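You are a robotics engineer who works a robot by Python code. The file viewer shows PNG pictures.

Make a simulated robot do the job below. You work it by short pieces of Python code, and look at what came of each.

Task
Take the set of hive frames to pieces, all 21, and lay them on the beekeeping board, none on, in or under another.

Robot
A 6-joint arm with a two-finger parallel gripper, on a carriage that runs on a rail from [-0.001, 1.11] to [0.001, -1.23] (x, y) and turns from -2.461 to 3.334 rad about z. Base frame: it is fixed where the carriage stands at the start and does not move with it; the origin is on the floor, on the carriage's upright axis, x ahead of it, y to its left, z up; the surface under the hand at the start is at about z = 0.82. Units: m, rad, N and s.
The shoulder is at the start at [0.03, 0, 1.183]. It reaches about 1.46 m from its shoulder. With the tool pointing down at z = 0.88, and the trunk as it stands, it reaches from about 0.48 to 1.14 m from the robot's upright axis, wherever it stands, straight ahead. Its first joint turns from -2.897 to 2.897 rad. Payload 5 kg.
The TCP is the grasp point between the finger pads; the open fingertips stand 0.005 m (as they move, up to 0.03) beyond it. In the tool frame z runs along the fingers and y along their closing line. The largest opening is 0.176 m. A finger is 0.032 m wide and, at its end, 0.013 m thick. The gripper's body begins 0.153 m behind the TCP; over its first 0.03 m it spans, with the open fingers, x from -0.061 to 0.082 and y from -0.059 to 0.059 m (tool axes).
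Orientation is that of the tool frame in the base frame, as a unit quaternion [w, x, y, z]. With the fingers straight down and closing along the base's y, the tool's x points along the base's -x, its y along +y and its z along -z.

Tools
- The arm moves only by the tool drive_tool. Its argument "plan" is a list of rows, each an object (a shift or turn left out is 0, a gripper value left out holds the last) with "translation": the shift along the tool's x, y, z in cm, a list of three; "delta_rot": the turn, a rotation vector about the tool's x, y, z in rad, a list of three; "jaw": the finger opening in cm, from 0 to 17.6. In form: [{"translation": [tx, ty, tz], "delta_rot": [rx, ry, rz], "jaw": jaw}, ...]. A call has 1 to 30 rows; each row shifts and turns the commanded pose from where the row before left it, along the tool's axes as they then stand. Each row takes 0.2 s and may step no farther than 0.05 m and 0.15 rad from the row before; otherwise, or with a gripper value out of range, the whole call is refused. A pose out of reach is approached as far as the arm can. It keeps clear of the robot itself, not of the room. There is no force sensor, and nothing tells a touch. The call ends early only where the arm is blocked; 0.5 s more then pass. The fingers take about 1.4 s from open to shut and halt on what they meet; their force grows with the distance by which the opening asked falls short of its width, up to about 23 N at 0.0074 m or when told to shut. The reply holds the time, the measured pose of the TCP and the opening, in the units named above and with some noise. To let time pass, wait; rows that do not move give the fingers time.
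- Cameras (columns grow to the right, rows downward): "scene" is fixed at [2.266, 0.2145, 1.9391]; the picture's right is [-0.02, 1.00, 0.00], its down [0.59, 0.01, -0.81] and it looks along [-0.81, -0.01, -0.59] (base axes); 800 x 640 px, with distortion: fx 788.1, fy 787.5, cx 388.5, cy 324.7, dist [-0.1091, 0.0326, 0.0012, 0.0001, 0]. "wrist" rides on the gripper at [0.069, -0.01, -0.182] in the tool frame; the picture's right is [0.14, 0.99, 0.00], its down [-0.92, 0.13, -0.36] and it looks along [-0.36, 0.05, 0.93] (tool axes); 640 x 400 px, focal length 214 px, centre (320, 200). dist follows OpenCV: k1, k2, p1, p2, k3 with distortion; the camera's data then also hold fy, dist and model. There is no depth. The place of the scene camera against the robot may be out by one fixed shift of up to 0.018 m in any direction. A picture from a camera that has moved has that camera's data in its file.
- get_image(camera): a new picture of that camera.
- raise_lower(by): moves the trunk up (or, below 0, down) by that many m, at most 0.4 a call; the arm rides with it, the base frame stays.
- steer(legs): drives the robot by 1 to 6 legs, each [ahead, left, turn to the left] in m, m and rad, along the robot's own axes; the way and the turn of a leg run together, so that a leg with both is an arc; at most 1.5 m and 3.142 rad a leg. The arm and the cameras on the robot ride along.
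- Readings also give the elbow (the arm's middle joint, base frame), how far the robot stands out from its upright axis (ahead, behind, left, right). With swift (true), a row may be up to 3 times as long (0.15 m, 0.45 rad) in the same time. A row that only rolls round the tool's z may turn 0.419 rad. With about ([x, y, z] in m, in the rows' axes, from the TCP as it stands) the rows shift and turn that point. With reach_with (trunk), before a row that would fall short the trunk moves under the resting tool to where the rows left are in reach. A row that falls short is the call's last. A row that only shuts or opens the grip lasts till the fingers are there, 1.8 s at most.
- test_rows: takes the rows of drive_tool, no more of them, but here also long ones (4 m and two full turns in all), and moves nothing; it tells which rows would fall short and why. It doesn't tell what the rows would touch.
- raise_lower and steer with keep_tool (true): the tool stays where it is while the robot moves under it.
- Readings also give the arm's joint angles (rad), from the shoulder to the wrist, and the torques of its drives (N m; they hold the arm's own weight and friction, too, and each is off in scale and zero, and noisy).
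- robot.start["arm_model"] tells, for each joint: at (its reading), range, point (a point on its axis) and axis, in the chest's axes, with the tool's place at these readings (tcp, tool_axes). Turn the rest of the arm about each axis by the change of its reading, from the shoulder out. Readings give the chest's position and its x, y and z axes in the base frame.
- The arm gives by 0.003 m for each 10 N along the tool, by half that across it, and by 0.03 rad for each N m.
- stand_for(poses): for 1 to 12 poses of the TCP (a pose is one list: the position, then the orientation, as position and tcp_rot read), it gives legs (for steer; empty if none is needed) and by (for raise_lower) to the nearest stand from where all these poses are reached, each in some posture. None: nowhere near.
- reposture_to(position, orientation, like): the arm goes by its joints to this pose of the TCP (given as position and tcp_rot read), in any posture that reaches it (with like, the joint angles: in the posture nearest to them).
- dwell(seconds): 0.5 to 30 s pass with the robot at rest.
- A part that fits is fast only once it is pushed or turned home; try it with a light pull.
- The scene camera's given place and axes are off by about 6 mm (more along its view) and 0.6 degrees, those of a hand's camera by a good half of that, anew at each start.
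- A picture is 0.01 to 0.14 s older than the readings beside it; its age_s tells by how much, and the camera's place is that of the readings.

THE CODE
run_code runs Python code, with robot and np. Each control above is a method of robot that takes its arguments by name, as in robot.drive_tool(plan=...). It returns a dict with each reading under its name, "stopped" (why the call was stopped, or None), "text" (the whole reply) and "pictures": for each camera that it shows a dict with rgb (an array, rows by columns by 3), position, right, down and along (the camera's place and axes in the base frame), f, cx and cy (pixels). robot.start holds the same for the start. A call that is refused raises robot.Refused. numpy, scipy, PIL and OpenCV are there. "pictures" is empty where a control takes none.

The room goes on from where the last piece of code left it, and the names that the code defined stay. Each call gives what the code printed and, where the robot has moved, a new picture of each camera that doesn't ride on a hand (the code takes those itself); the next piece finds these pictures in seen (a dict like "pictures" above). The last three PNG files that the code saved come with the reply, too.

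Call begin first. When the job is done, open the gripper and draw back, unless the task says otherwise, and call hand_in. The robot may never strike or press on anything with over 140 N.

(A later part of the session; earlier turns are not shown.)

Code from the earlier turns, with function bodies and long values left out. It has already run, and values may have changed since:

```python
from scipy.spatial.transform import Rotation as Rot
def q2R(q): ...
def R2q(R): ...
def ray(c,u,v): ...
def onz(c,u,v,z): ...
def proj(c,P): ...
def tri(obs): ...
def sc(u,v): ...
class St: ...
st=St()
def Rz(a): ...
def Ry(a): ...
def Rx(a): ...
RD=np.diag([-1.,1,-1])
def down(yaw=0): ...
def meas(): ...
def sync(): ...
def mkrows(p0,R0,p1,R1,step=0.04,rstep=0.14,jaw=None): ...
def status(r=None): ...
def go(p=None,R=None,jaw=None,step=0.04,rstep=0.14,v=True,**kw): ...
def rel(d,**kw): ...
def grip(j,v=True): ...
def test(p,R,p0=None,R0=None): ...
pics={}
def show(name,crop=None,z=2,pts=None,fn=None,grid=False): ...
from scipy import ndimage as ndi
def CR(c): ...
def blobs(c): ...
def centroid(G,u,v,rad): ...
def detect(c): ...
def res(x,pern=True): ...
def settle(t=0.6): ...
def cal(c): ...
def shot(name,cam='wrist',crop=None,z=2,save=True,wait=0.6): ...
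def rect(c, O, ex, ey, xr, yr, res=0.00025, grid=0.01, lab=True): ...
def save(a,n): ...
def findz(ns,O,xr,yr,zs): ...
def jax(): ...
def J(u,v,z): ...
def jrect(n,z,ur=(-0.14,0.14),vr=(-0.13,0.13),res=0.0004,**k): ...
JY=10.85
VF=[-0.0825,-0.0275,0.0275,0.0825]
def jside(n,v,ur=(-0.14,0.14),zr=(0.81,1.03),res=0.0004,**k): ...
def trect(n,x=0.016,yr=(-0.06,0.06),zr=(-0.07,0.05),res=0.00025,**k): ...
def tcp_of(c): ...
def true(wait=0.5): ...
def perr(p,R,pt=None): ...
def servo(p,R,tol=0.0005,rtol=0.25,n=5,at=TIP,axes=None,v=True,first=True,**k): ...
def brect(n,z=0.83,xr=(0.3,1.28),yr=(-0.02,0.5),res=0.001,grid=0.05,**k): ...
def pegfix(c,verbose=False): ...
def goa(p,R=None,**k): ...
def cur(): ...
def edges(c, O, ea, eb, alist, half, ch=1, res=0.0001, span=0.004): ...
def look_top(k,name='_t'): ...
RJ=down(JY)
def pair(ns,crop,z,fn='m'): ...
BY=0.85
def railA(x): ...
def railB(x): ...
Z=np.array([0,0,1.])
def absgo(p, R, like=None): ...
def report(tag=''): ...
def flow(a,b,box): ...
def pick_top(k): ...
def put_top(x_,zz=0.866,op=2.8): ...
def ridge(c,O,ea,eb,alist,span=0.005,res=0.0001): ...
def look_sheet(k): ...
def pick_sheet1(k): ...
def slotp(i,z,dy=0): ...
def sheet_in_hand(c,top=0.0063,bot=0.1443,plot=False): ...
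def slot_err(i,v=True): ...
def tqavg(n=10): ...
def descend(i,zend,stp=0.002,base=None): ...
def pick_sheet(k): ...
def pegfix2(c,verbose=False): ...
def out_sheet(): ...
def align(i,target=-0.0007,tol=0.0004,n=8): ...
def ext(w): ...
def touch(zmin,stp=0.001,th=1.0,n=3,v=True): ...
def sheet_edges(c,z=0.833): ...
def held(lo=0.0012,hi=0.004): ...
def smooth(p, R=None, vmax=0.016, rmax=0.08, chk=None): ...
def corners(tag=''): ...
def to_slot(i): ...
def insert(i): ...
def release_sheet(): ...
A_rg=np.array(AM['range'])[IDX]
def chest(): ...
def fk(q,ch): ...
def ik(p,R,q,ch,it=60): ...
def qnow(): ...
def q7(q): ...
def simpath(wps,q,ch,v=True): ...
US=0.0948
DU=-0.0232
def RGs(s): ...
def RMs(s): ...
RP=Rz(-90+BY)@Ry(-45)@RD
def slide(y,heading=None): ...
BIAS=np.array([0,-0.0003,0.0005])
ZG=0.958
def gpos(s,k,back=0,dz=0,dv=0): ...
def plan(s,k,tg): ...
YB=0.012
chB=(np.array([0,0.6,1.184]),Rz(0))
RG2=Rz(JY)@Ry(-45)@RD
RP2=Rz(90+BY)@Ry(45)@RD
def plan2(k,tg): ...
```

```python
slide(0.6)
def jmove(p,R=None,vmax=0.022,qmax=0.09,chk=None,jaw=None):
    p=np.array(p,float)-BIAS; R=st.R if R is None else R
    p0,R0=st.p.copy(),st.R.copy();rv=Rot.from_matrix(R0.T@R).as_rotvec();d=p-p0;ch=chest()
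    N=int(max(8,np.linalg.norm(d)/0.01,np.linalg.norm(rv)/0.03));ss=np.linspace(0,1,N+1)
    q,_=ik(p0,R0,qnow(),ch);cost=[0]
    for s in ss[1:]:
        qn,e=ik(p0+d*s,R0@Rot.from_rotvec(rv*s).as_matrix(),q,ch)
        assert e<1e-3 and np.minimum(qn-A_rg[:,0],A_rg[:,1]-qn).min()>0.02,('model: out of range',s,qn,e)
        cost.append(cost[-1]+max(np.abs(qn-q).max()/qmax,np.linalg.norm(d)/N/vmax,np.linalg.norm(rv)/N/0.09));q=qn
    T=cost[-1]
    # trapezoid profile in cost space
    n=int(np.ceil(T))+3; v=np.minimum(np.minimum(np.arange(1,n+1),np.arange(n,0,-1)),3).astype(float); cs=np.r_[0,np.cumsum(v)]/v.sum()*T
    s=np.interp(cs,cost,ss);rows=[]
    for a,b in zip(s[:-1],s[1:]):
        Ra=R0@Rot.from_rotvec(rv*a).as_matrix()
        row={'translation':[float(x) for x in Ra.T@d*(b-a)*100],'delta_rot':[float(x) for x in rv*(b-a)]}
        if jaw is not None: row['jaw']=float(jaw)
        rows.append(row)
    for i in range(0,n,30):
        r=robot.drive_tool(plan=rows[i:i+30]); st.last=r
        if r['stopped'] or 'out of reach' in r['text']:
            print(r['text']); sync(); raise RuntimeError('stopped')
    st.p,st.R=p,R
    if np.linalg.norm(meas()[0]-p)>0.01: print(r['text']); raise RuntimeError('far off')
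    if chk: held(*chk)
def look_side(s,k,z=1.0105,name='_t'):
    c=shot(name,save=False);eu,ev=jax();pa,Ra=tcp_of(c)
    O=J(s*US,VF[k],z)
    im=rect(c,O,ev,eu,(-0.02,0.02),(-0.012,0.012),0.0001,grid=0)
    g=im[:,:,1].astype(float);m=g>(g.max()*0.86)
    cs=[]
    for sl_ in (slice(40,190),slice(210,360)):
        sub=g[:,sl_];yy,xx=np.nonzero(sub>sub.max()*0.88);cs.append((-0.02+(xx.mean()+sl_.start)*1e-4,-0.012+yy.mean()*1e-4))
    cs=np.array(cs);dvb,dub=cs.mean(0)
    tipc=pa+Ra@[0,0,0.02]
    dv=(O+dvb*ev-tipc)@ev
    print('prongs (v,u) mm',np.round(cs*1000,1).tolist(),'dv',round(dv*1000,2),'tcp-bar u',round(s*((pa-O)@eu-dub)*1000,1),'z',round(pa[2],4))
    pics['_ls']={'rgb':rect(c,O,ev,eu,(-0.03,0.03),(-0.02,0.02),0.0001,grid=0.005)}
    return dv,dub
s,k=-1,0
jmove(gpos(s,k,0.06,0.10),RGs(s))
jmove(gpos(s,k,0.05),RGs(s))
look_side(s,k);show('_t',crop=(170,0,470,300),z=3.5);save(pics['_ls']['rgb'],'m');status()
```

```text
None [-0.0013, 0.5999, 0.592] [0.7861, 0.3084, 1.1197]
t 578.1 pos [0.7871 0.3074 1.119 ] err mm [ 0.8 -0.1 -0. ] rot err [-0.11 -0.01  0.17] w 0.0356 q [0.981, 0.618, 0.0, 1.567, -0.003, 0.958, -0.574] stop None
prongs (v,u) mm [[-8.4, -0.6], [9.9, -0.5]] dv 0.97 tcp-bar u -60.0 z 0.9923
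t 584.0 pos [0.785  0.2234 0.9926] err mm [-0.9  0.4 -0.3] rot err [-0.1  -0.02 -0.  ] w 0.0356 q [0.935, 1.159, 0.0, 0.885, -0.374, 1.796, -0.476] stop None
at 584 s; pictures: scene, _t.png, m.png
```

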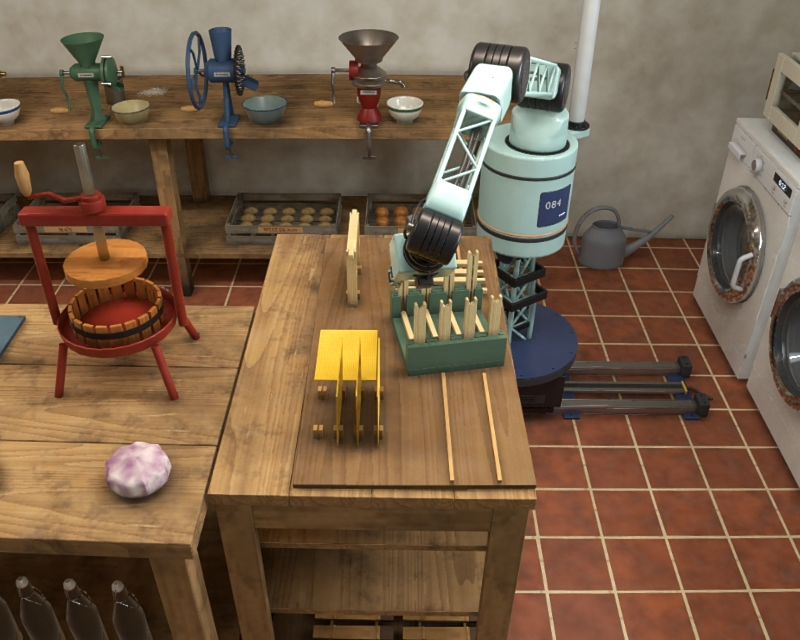

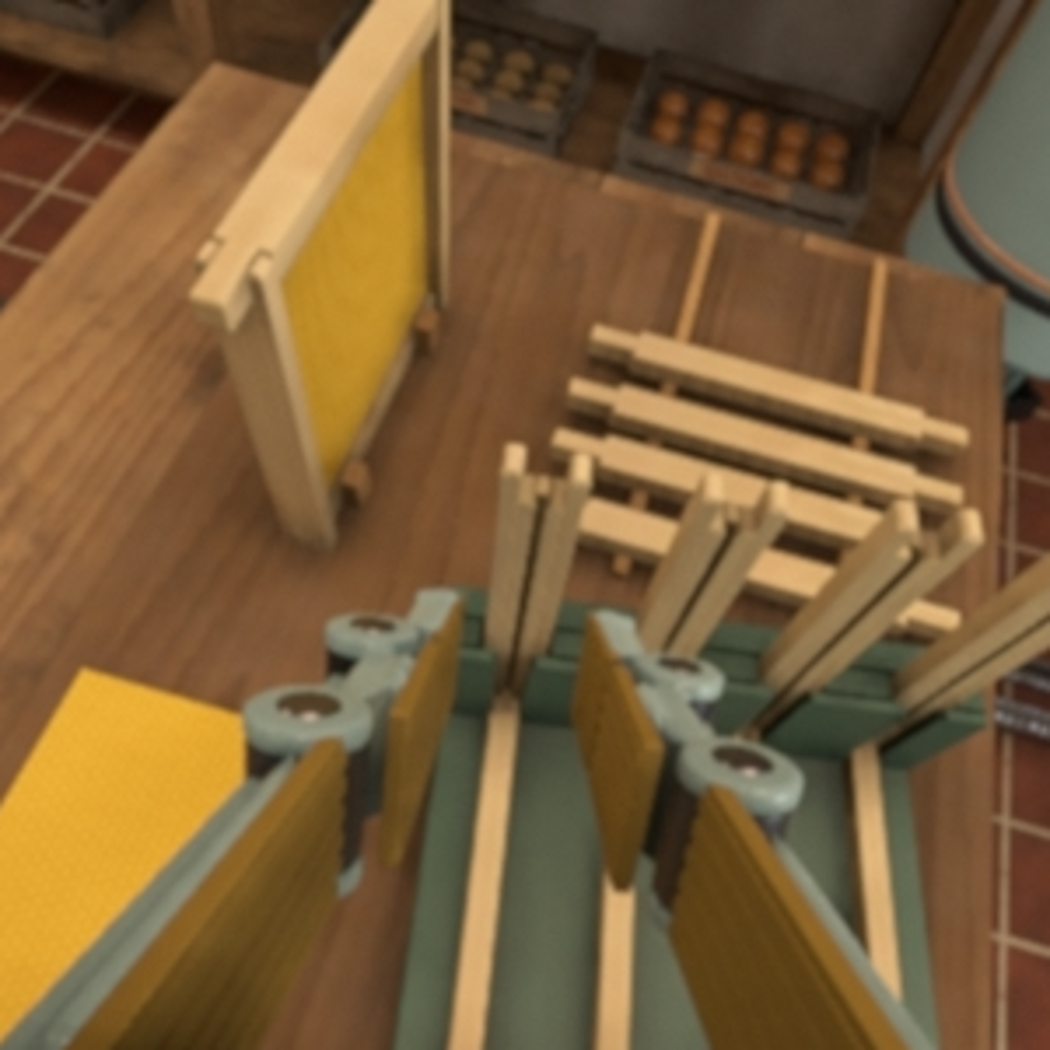

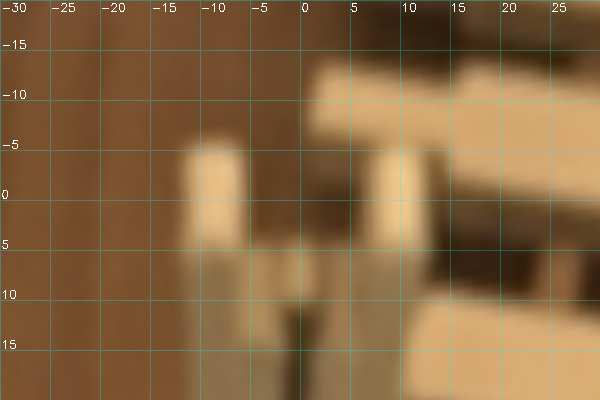

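```python
SB=(0.021,0.027)
def grab_side(s,k,dv,R=None):
    R=RGs(s) if R is None else R; ev=jax()[1]
    smooth(gpos(s,k,0,0,dv),R,vmax=0.008)
    d2,du=look_side(s,k)
    if abs(d2)>0.0008 and abs(d2)<0.003: rel(ev*d2,v=False); look_side(s,k)
    grip(2.8,v=False);grip(0,v=False);pics['t0']=report('gripped');held(*SB)
    rel([0,0,0.015],step=0.002,v=False);pics['t1']=report('lifted');held(*SB)
    pair(['t0','t1'],(230,40,430,300),4)
grab_side(s,k,0.0009)
```

```text
prongs (v,u) mm [[-10.1, 0.4], [10.2, -2.1]] dv 0.73 tcp-bar u -26.9 z 0.958
gripped cam pose [0.754  0.2158 0.9581] act-cmd mm [ 2.1 -0.7  0.5] rot [-0.06  0.07  0.  ] w 0.024 tq [-2.32, -77.66, 3.72, -15.7, -0.69, 2.26, -0.1]
lifted cam pose [0.7528 0.2157 0.9712] act-cmd mm [ 1.2 -1.2 -1.1] rot [-0.06 -0.03 -0.15] w 0.024 tq [-2.16, -77.04, 3.55, -15.61, -0.71, 2.28, -0.08]
at 591 s; pictures: scene, m.png
```

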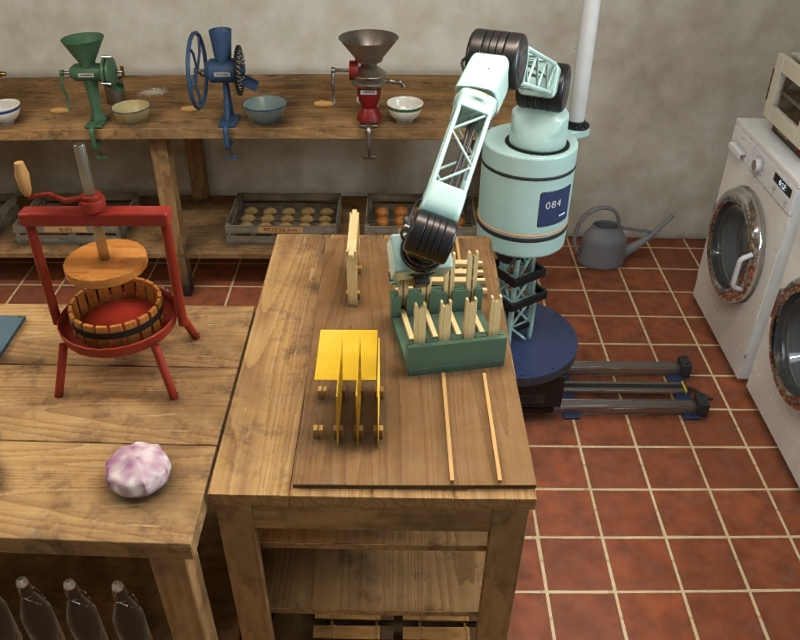

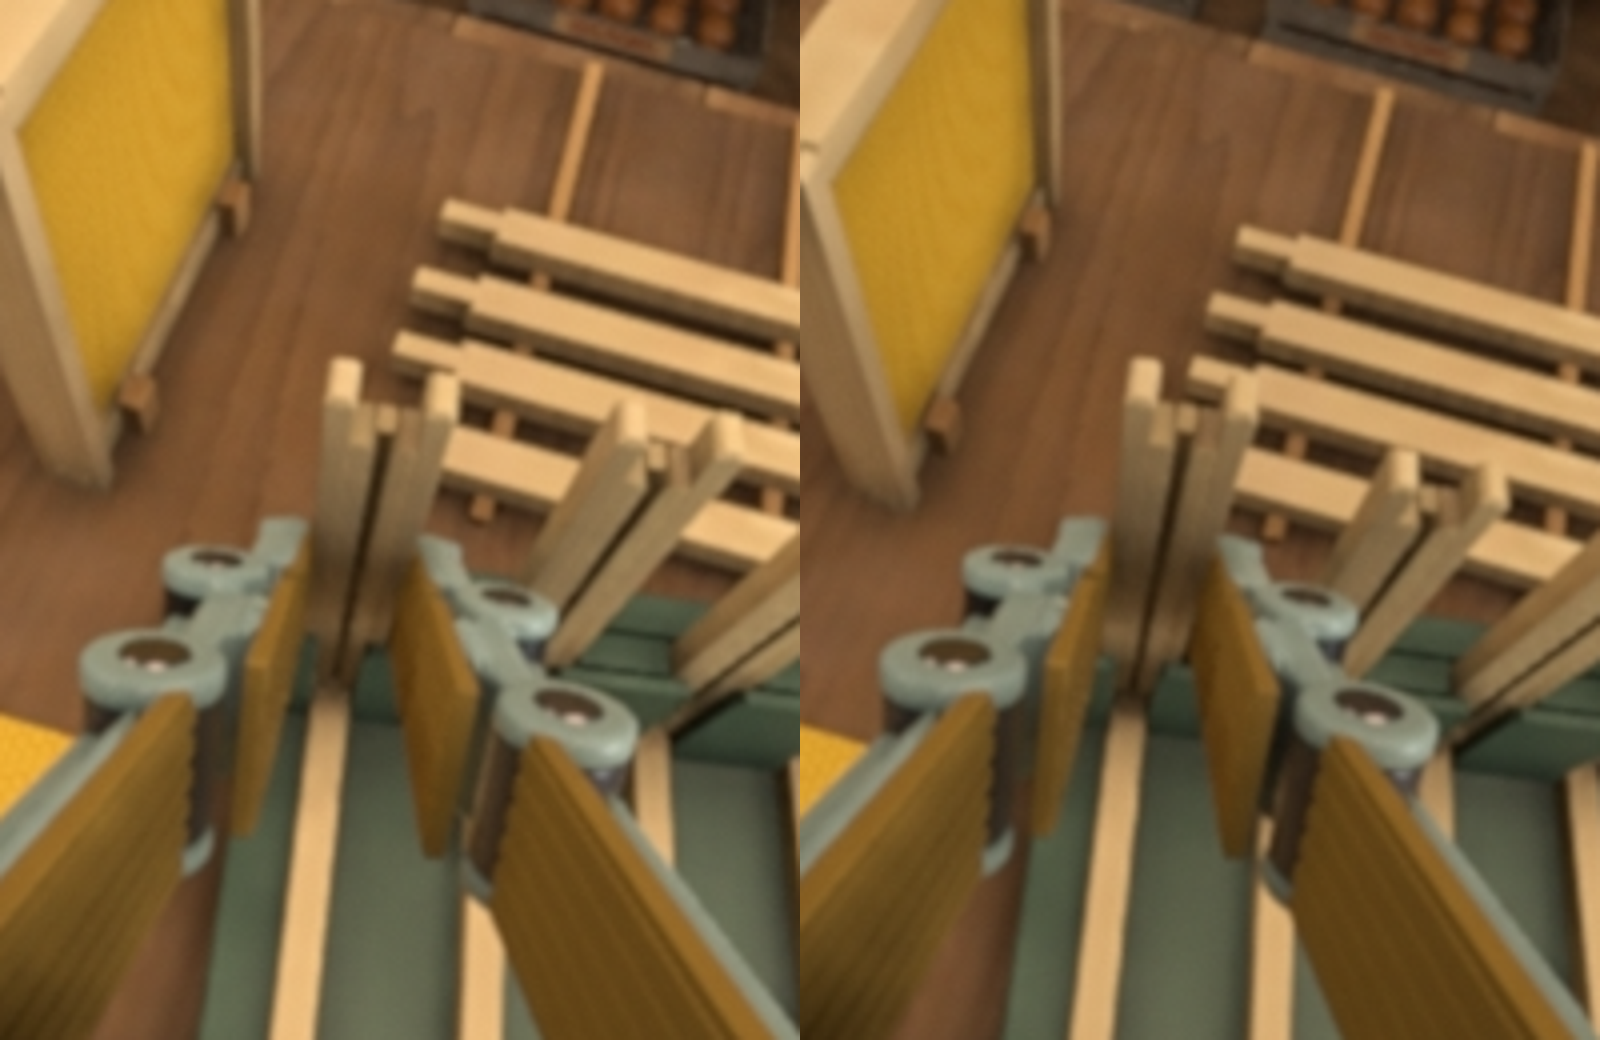

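```python
def slip(tag=''):
    c=shot('_h',save=False,wait=0.5)
    print(tag,'w',st.last['width']); return c
def out_side():
    rel([0,0,0.055],step=0.004,v=False);held(*SB)
    smooth(cur()+[0,0,0.10],vmax=0.012,chk=SB); pics['t2']=slip('out')
out_side()
jmove(gpos(s,k,0,0.2),RMs(s),chk=SB); pics['t3']=slip('mid')
def ppos(x_,z): return railB(x_)+np.array([0,0.028+YB,z])
jmove(ppos(1.10,1.08),RP,chk=SB)
jmove(ppos(1.14,0.89),RP,chk=SB); pics['t4']=report('above')
pair(['t1','t2','t4'],(240,40,400,300),3.2)
shot('s1',cam='scene',crop=(400,330,620,500),z=5,wait=0)
```

```text
out w 0.024
mid w 0.024
above cam pose [1.1406 0.392  0.8897] act-cmd mm [0.4 0.7 0.6] rot [-0.05 -0.14  0.04] w 0.024 tq [-2.37, -85.55, 3.4, -20.14, -2.12, 0.74, -0.1]
at 612 s; pictures: scene, m.png, s1.png
```

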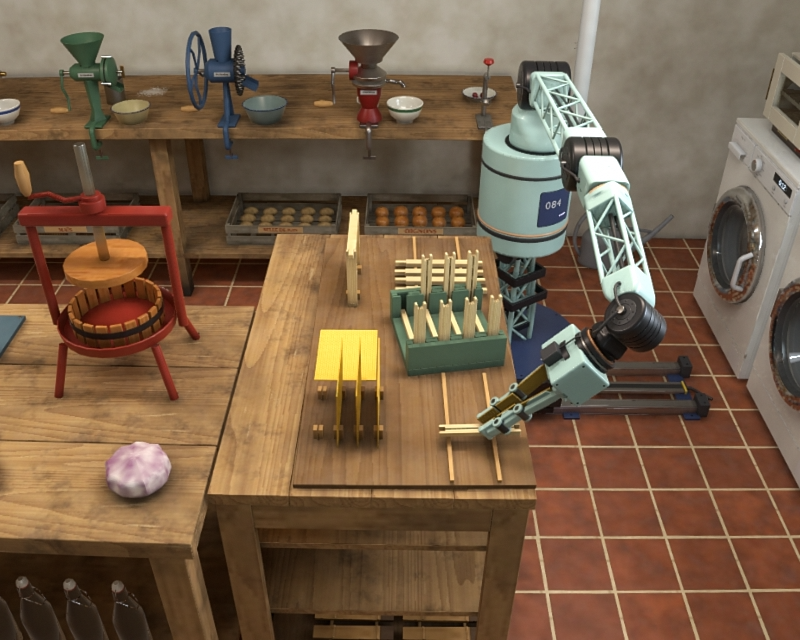

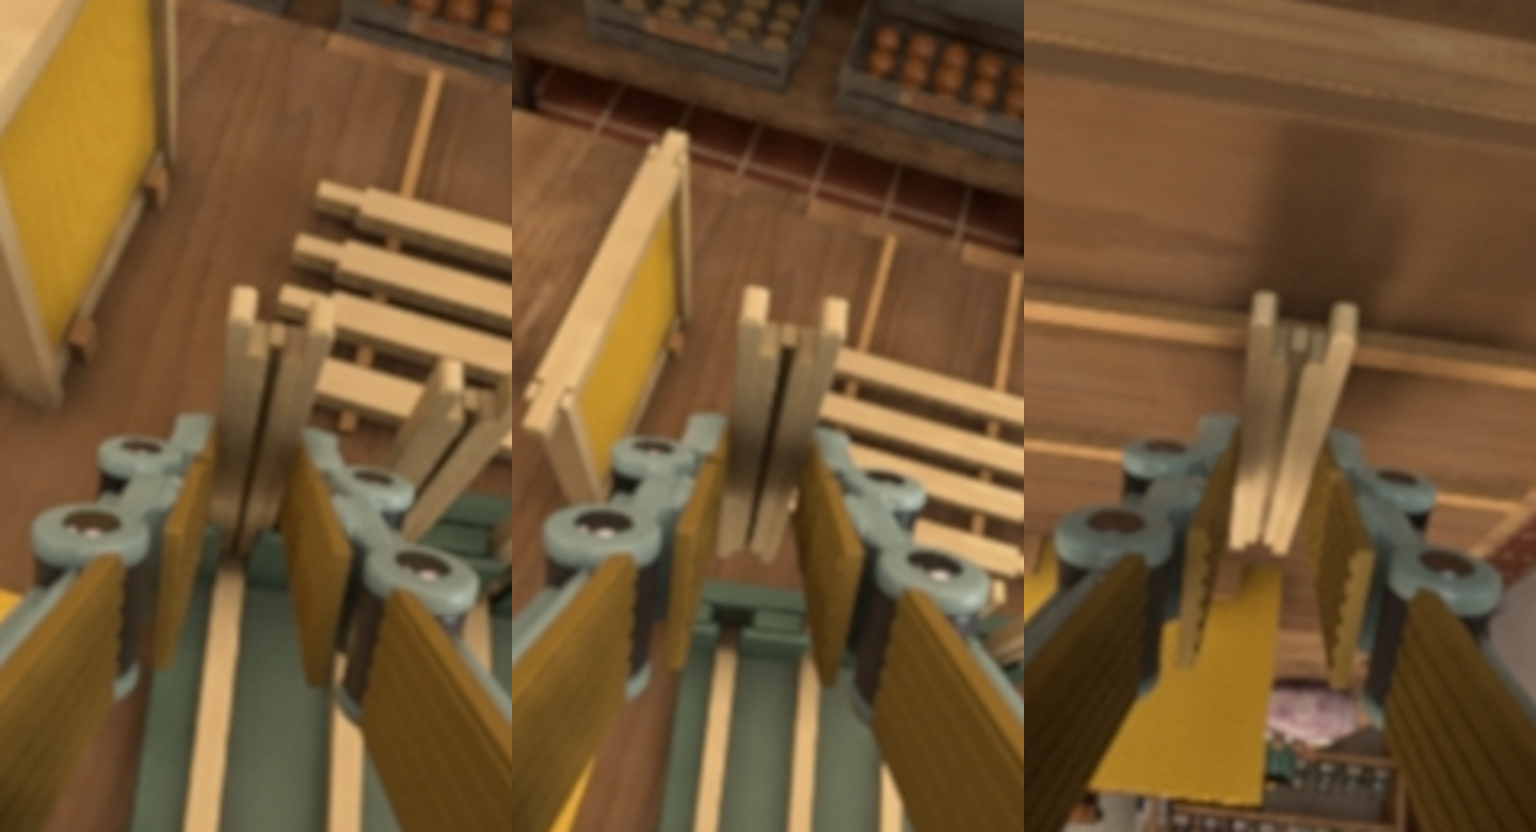

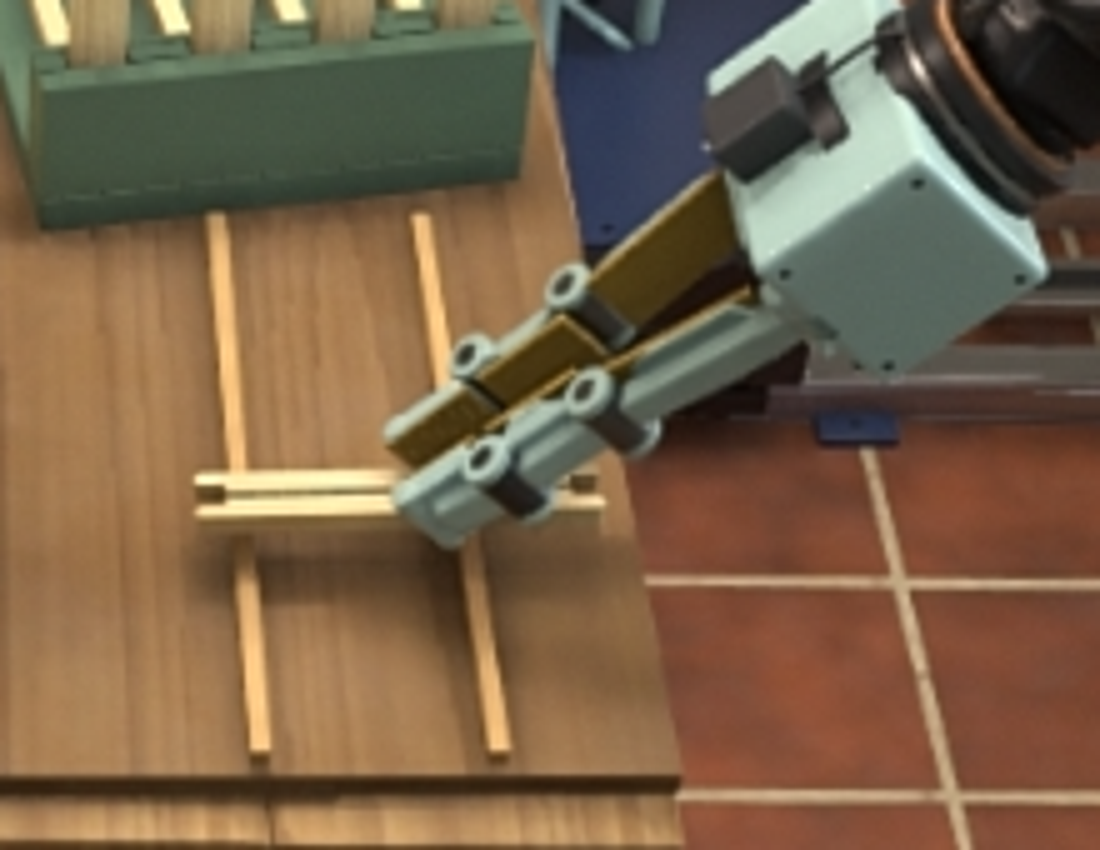

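```python
YB=0.006
def put_side(p,zmin=0.8625):
    smooth([p[0],p[1],0.872],vmax=0.006,chk=SB)
    touch(zmin,stp=0.001,th=1.0,n=2); pics['t2']=report('down')
    grip(2.95,v=False); pics['t3']=report('open')
    smooth(cur()+[0,0,0.035],vmax=0.006)
    smooth(cur()+[0,0,0.08]); pics['t4']=shot('t4',save=False)
    pair(['t2','t3','t4'],(240,20,400,280),3.2)
put_side(ppos(1.14,0))
shot('s1',cam='scene',crop=(400,330,620,500),z=4,wait=0)
```

```text
0.871 0.49 | 0.87 1.06 | touch
down cam pose [1.1415 0.3859 0.8718] act-cmd mm [0.9 0.5 2.1] rot [-0.3  -0.07  0.1 ] w 0.024 tq [-2.74, -84.52, 3.96, -19.34, -1.58, 0.62, -0.18]
open cam pose [1.1414 0.385  0.8702] act-cmd mm [ 1.2 -0.3  1.3] rot [ 0.26 -0.16  0.1 ] w 0.0289 tq [-2.97, -85.61, 4.07, -20.21, -1.95, 0.65, -0.13]
at 624 s; pictures: scene, m.png, s1.png
```

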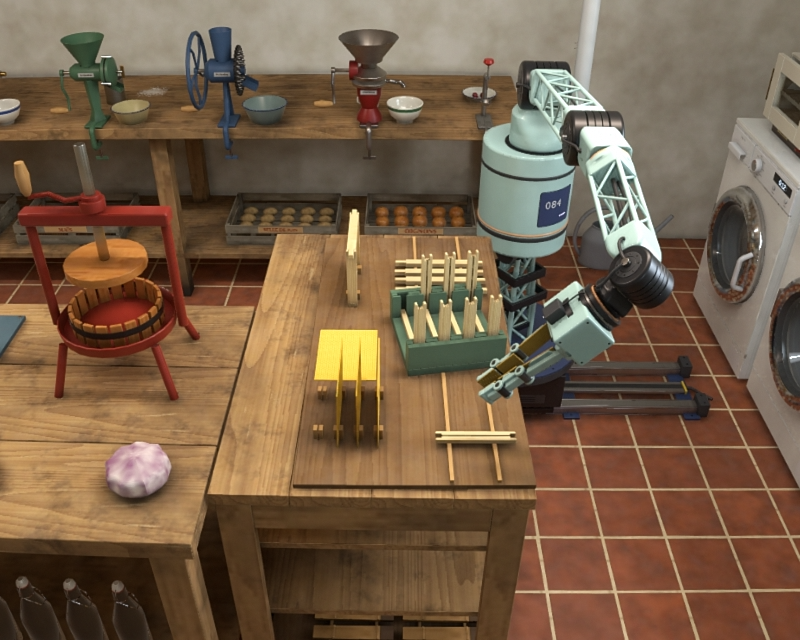

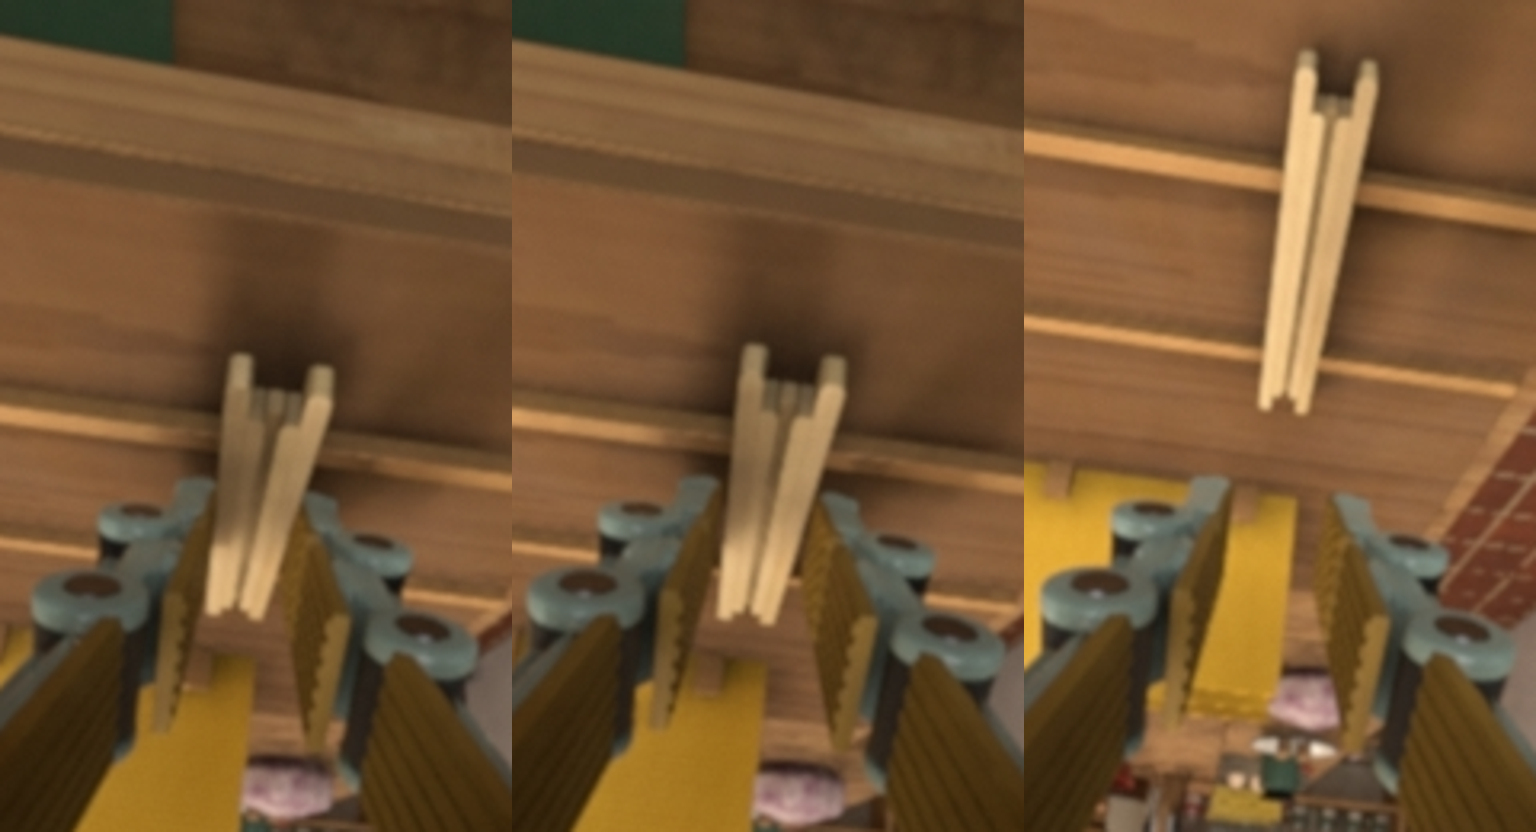

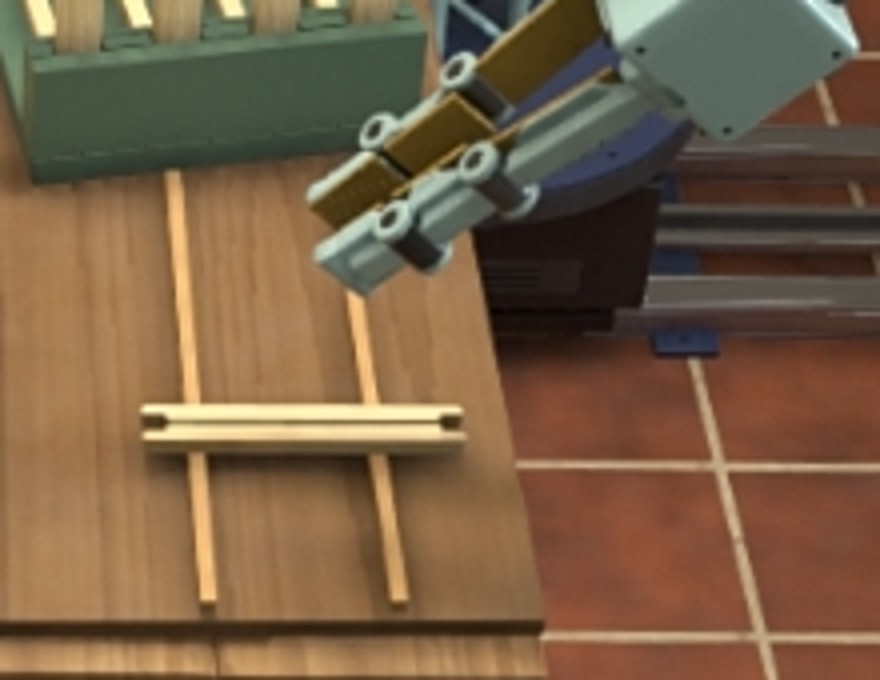

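```python
DU=-0.0205
def fetch_side(s,k):
    jmove([min(cur()[0],1.08),cur()[1],1.10])
    jmove(gpos(s,k,0.03,0.19),RMs(s),jaw=3.6)
    jmove(gpos(s,k,0.06,0.10),RGs(s))
    jmove(gpos(s,k,0.05),RGs(s))
    dv,du=look_side(s,k); assert abs(dv)<0.003
    grab_side(s,k,dv)
def carry_side(s,k,x_):
    out_side()
    jmove(gpos(s,k,0,0.2),RMs(s),chk=SB)
    jmove(ppos(max(min(x_,1.10),1.03),1.10),RP,chk=SB)
    jmove(ppos(x_,0.885),RP,chk=SB); pics['t4']=report('above')
    pair(['t1','t2','t4'],(240,40,400,300),2.5,'m2')
def put_side(p,zmin=0.861):
    smooth([p[0],p[1],0.871],vmax=0.006,chk=SB)
    touch(zmin,stp=0.001,th=1.1,n=3); pics['t2']=report('down')
    grip(2.95,v=False); pics['t3']=report('open')
    smooth(cur()+[0,0,0.035],vmax=0.006)
    smooth(cur()+[0,0,0.08]); pics['t4']=shot('t4',save=False)
    pair(['t2','t3','t4'],(220,20,420,280),2.5,'m3')
fetch_side(-1,1)
```

```text
prongs (v,u) mm [[-9.0, -2.4], [9.1, -2.8]] dv 2.39 tcp-bar u -59.7 z 0.9919
prongs (v,u) mm [[-9.5, 1.9], [9.0, -4.5]] dv -2.62 tcp-bar u -22.7 z 0.957
prongs (v,u) mm [[-9.4, -0.0], [9.2, -4.9]] dv 0.35 tcp-bar u -22.8 z 0.9581
gripped cam pose [0.7381 0.2691 0.9581] act-cmd mm [ 0.1 -0.1  0.8] rot [-0.03  0.1  -0.12] w 0.0237 tq [-2.58, -75.59, 3.23, -14.66, -0.51, 2.25, -0.17]
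lifted cam pose [0.7393 0.2695 0.9725] act-cmd mm [ 0.2  0.3 -0. ] rot [-0.07  0.02 -0.14] w 0.0237 tq [-2.47, -75.42, 3.72, -14.71, -0.61, 2.28, -0.13]
at 647 s; pictures: scene, m.png
```

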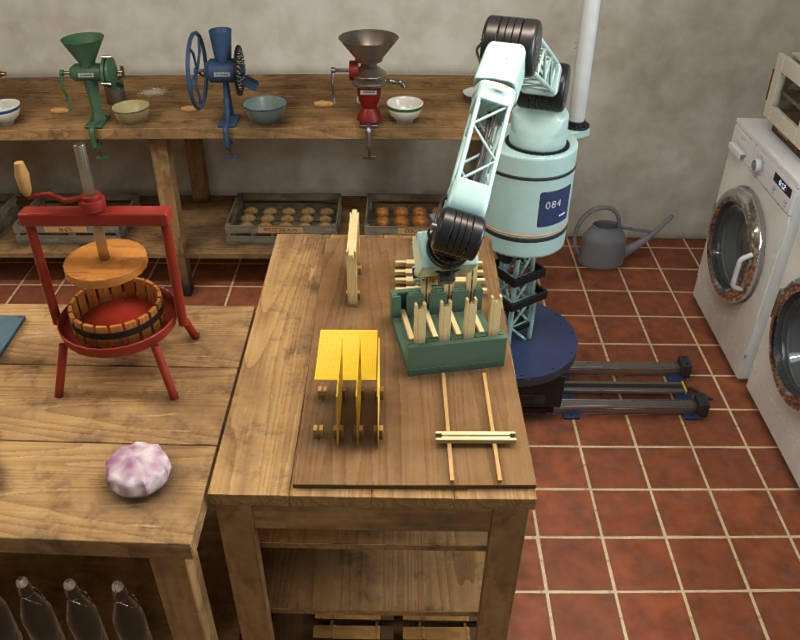

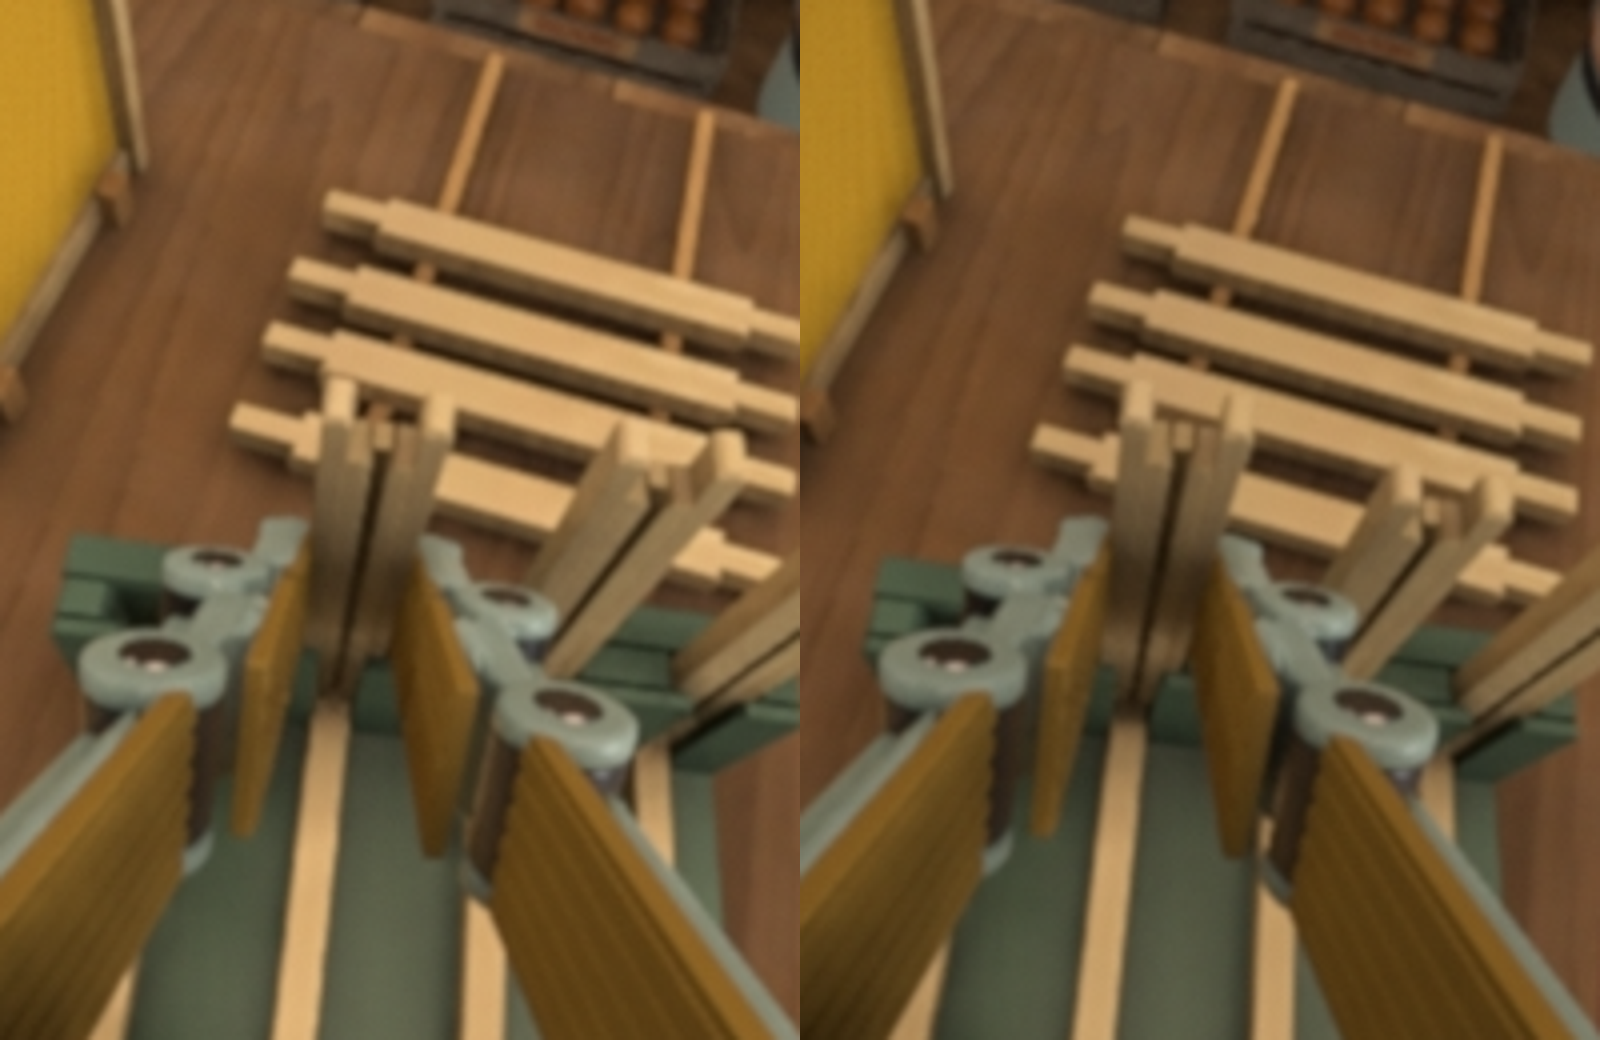

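```python
def look_side(s,k,name='_t'):
    c=shot(name,save=False);eu,ev=jax();pa,Ra=tcp_of(c)
    O=J(s*(US-0.004),VF[k],0);vs=[]
    for z in (0.99,0.98,0.97):
        im=rect(c,O+z*Z,ev,Z,(-0.006,0.006),(-0.004,0.004),0.0001,grid=0)[:,:,1].astype(float).mean(0)
        vs.append(-0.006+np.argmin(ndi.gaussian_filter1d(im,4))*1e-4)
    tipc=pa+Ra@[0,0,0.02]
    dv=(O+np.median(vs)*ev-tipc)@ev
    print('groove v mm',np.round(np.array(vs)*1000,1),'dv',round(dv*1000,2),'tcp-bar u',round(s*((pa-J(s*US,0,0))@eu)*1000,1),'z',round(pa[2],4))
    return dv,0
def fetch_side(s,k):
    jmove([min(cur()[0],1.08),cur()[1],1.10])
    jmove(gpos(s,k,0.03,0.19),RMs(s),jaw=3.6)
    jmove(gpos(s,k,0.06,0.10),RGs(s))
    jmove(gpos(s,k,0.05),RGs(s))
    dv,du=look_side(s,k); assert abs(dv)<0.0035
    grab_side(s,k,dv*0.4)
carry_side(-1,1,1.096); put_side(ppos(1.096,0))
fetch_side(-1,2)
```

```text
out w 0.0237
above cam pose [1.0981 0.3863 0.8861] act-cmd mm [1.2 1.3 1.3] rot [ 0.15 -0.04 -0.02] w 0.0237 tq [-2.48, -83.08, 3.53, -18.63, -1.8, 1.0, -0.09]
0.87 0.11 | 0.869 0.09 | 0.868 -0.06 | 0.867 -0.1 | 0.866 0.09 | 0.865 0.04 | 0.864 1.69 | touch
down cam pose [1.0961 0.3859 0.8641] act-cmd mm [0.1 1.  0.7] rot [-0.04  0.   -0.09] w 0.0237 tq [-3.16, -81.91, 3.79, -17.21, -1.22, 0.88, -0.22]
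open cam pose [1.096  0.3856 0.8643] act-cmd mm [-0.2  0.8  1. ] rot [-0.09 -0.02 -0.04] w 0.0295 tq [-2.4, -83.73, 3.79, -18.73, -1.71, 1.07, -0.09]
groove v mm [1.3 1.3 1.3] dv 0.49 tcp-bar u -56.4 z 0.9927
groove v mm [0.8 0.7 0.8] dv 0.51 tcp-bar u -21.7 z 0.9569
gripped cam pose [0.7288 0.324  0.9569] act-cmd mm [ 0.2 -0.2 -0.1] rot [-0.01  0.11 -0.03] w 0.0241 tq [-2.2, -74.06, 3.68, -13.74, -0.4, 2.37, -0.11]
lifted cam pose [0.7298 0.3237 0.9725] act-cmd mm [ 1.3 -0.4  0.1] rot [ 0.03  0.12 -0.15] w 0.0241 tq [-2.79, -73.94, 3.76, -13.89, -0.49, 2.34, -0.11]
at 710 s; pictures: scene, m2.png, m3.png, m.png
```

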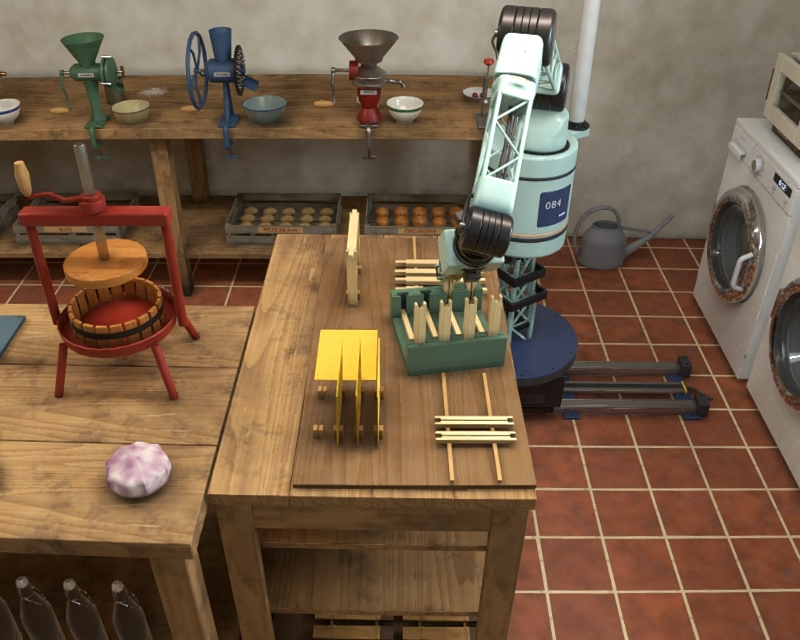

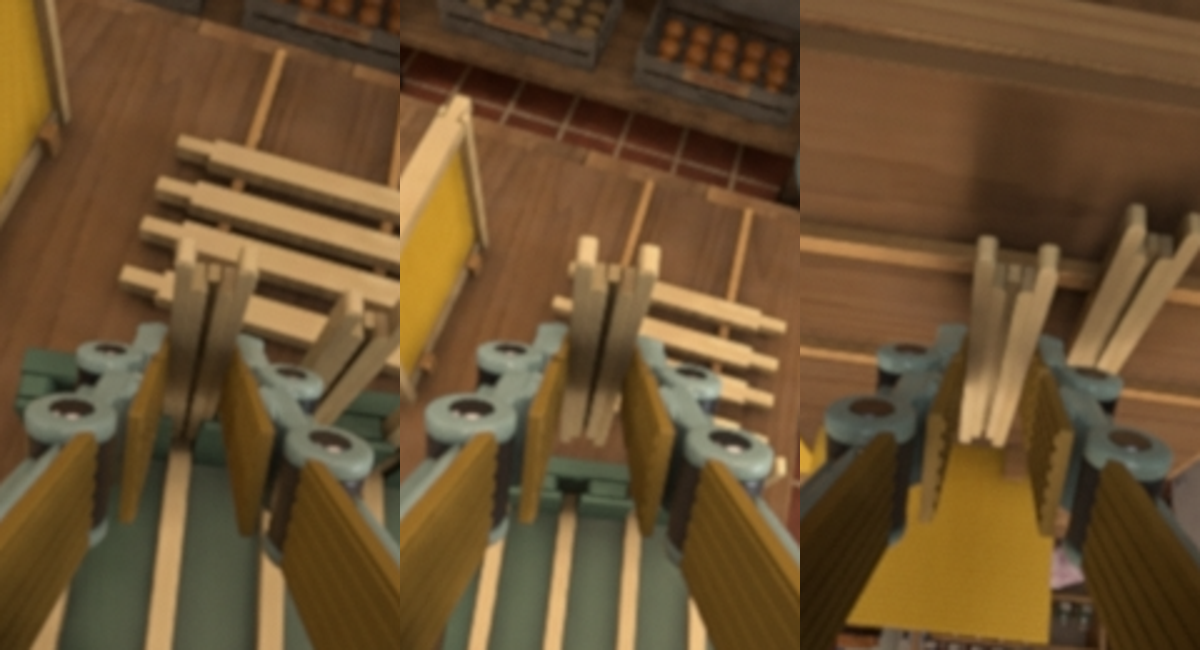

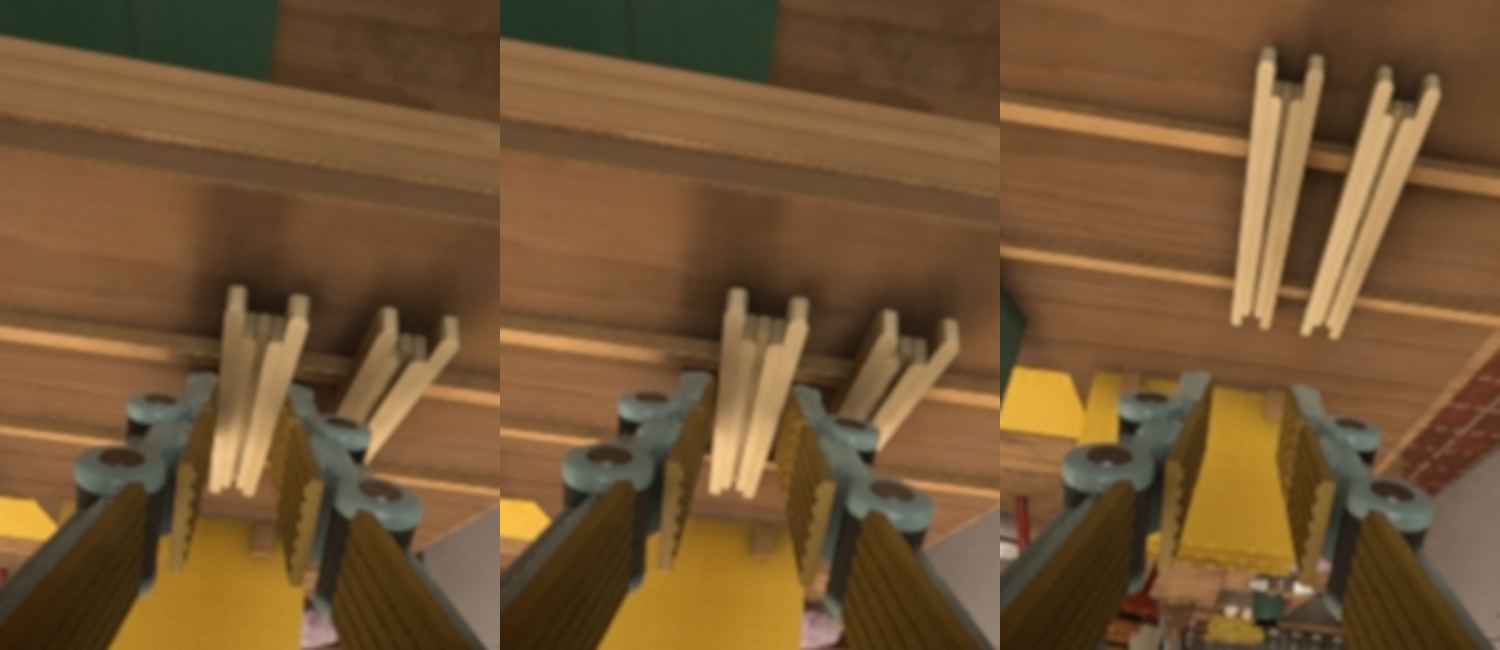

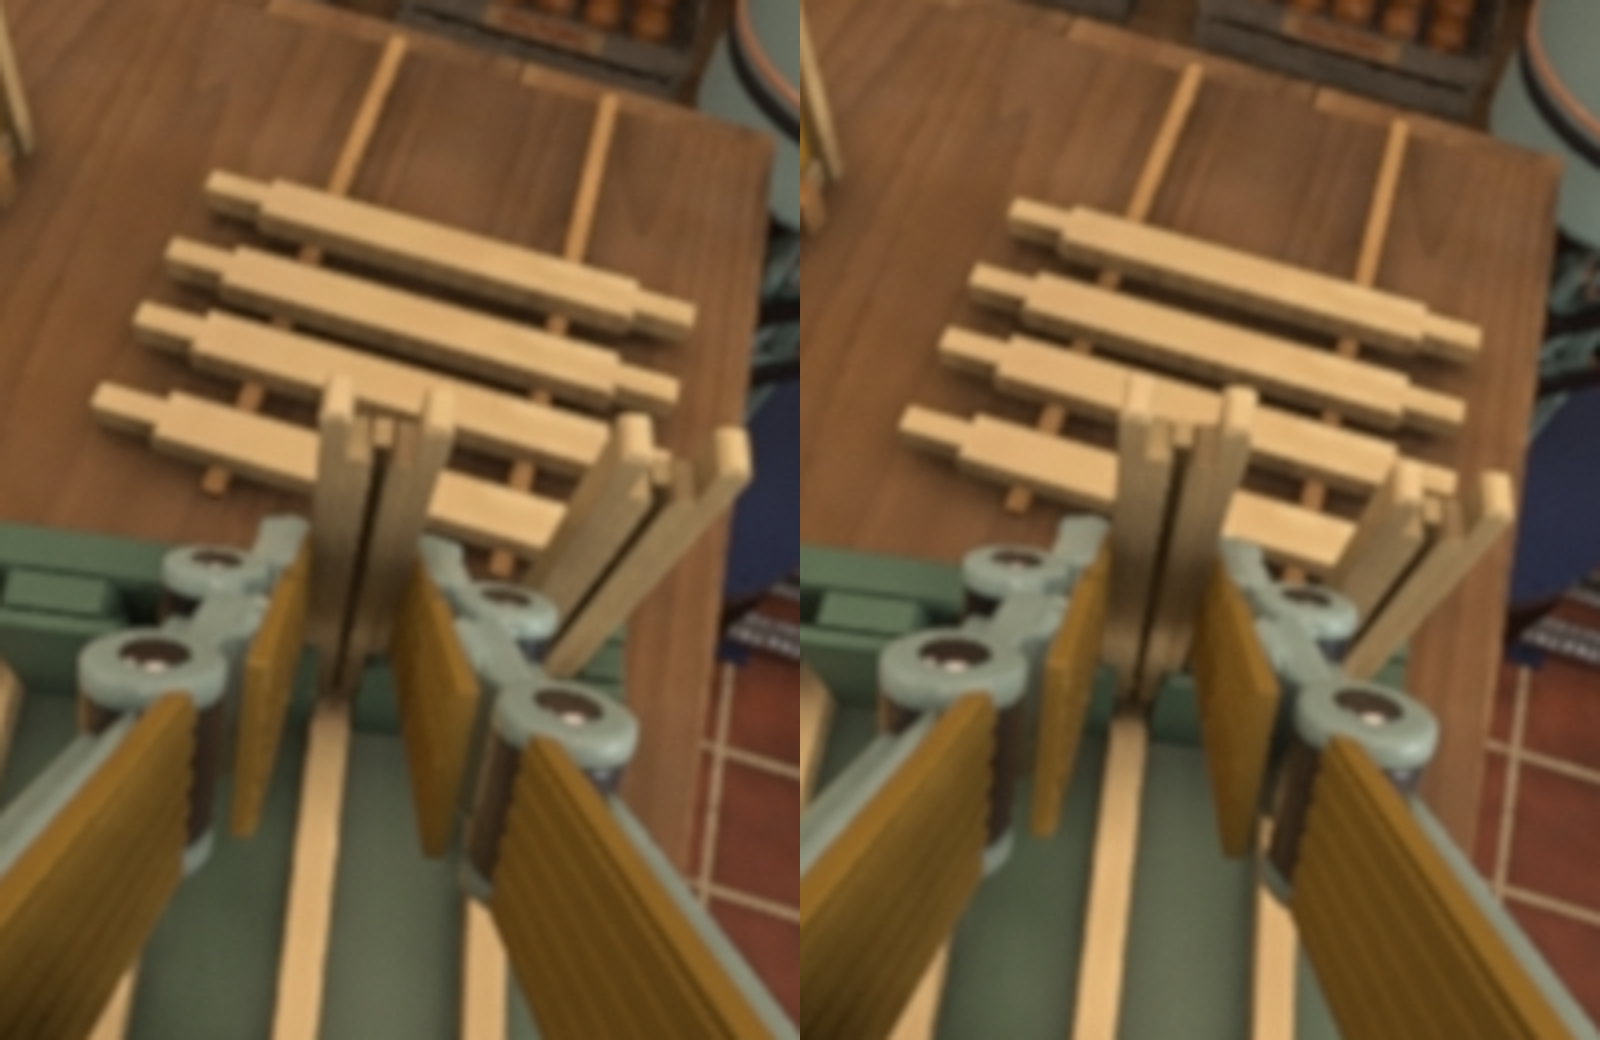

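```python
carry_side(-1,2,1.052); put_side(ppos(1.052,0))
fetch_side(-1,3)
```

```text
out w 0.0241
above cam pose [1.0527 0.3849 0.8853] act-cmd mm [0.2 0.5 1.2] rot [-0.04 -0.19  0.07] w 0.0241 tq [-2.43, -80.31, 3.77, -17.09, -1.69, 1.34, -0.09]
0.87 0.17 | 0.869 0.25 | 0.868 0.04 | 0.867 0.07 | 0.866 0.31 | 0.865 -0.12 | 0.864 2.3 | touch
down cam pose [1.0531 0.3868 0.8646] act-cmd mm [0.7 2.6 1.6] rot [-0.02 -0.12  0.16] w 0.0241 tq [-3.23, -77.85, 3.44, -15.71, -0.92, 1.06, -0.1]
open cam pose [1.053  0.3853 0.8646] act-cmd mm [0.6 1.4 1.2] rot [-0.03 -0.17  0.11] w 0.0292 tq [-2.22, -81.26, 3.73, -17.34, -1.53, 1.31, -0.11]
groove v mm [-0.1 -0.2 -0.2] dv 1.0 tcp-bar u -57.3 z 0.9924
groove v mm [0.5 0.5 0.6] dv 0.42 tcp-bar u -21.2 z 0.9582
gripped cam pose [0.718  0.3778 0.9582] act-cmd mm [0.5 0.  0.9] rot [-0.12  0.03  0.21] w 0.024 tq [-2.55, -72.18, 3.44, -13.5, -0.28, 2.41, -0.09]
lifted cam pose [0.7187 0.3769 0.973 ] act-cmd mm [ 1.2 -0.8  0.7] rot [-0.13  0.08  0.26] w 0.024 tq [-2.42, -71.83, 3.4, -13.25, -0.35, 2.35, -0.14]
at 772 s; pictures: scene, m2.png, m3.png, m.png
```

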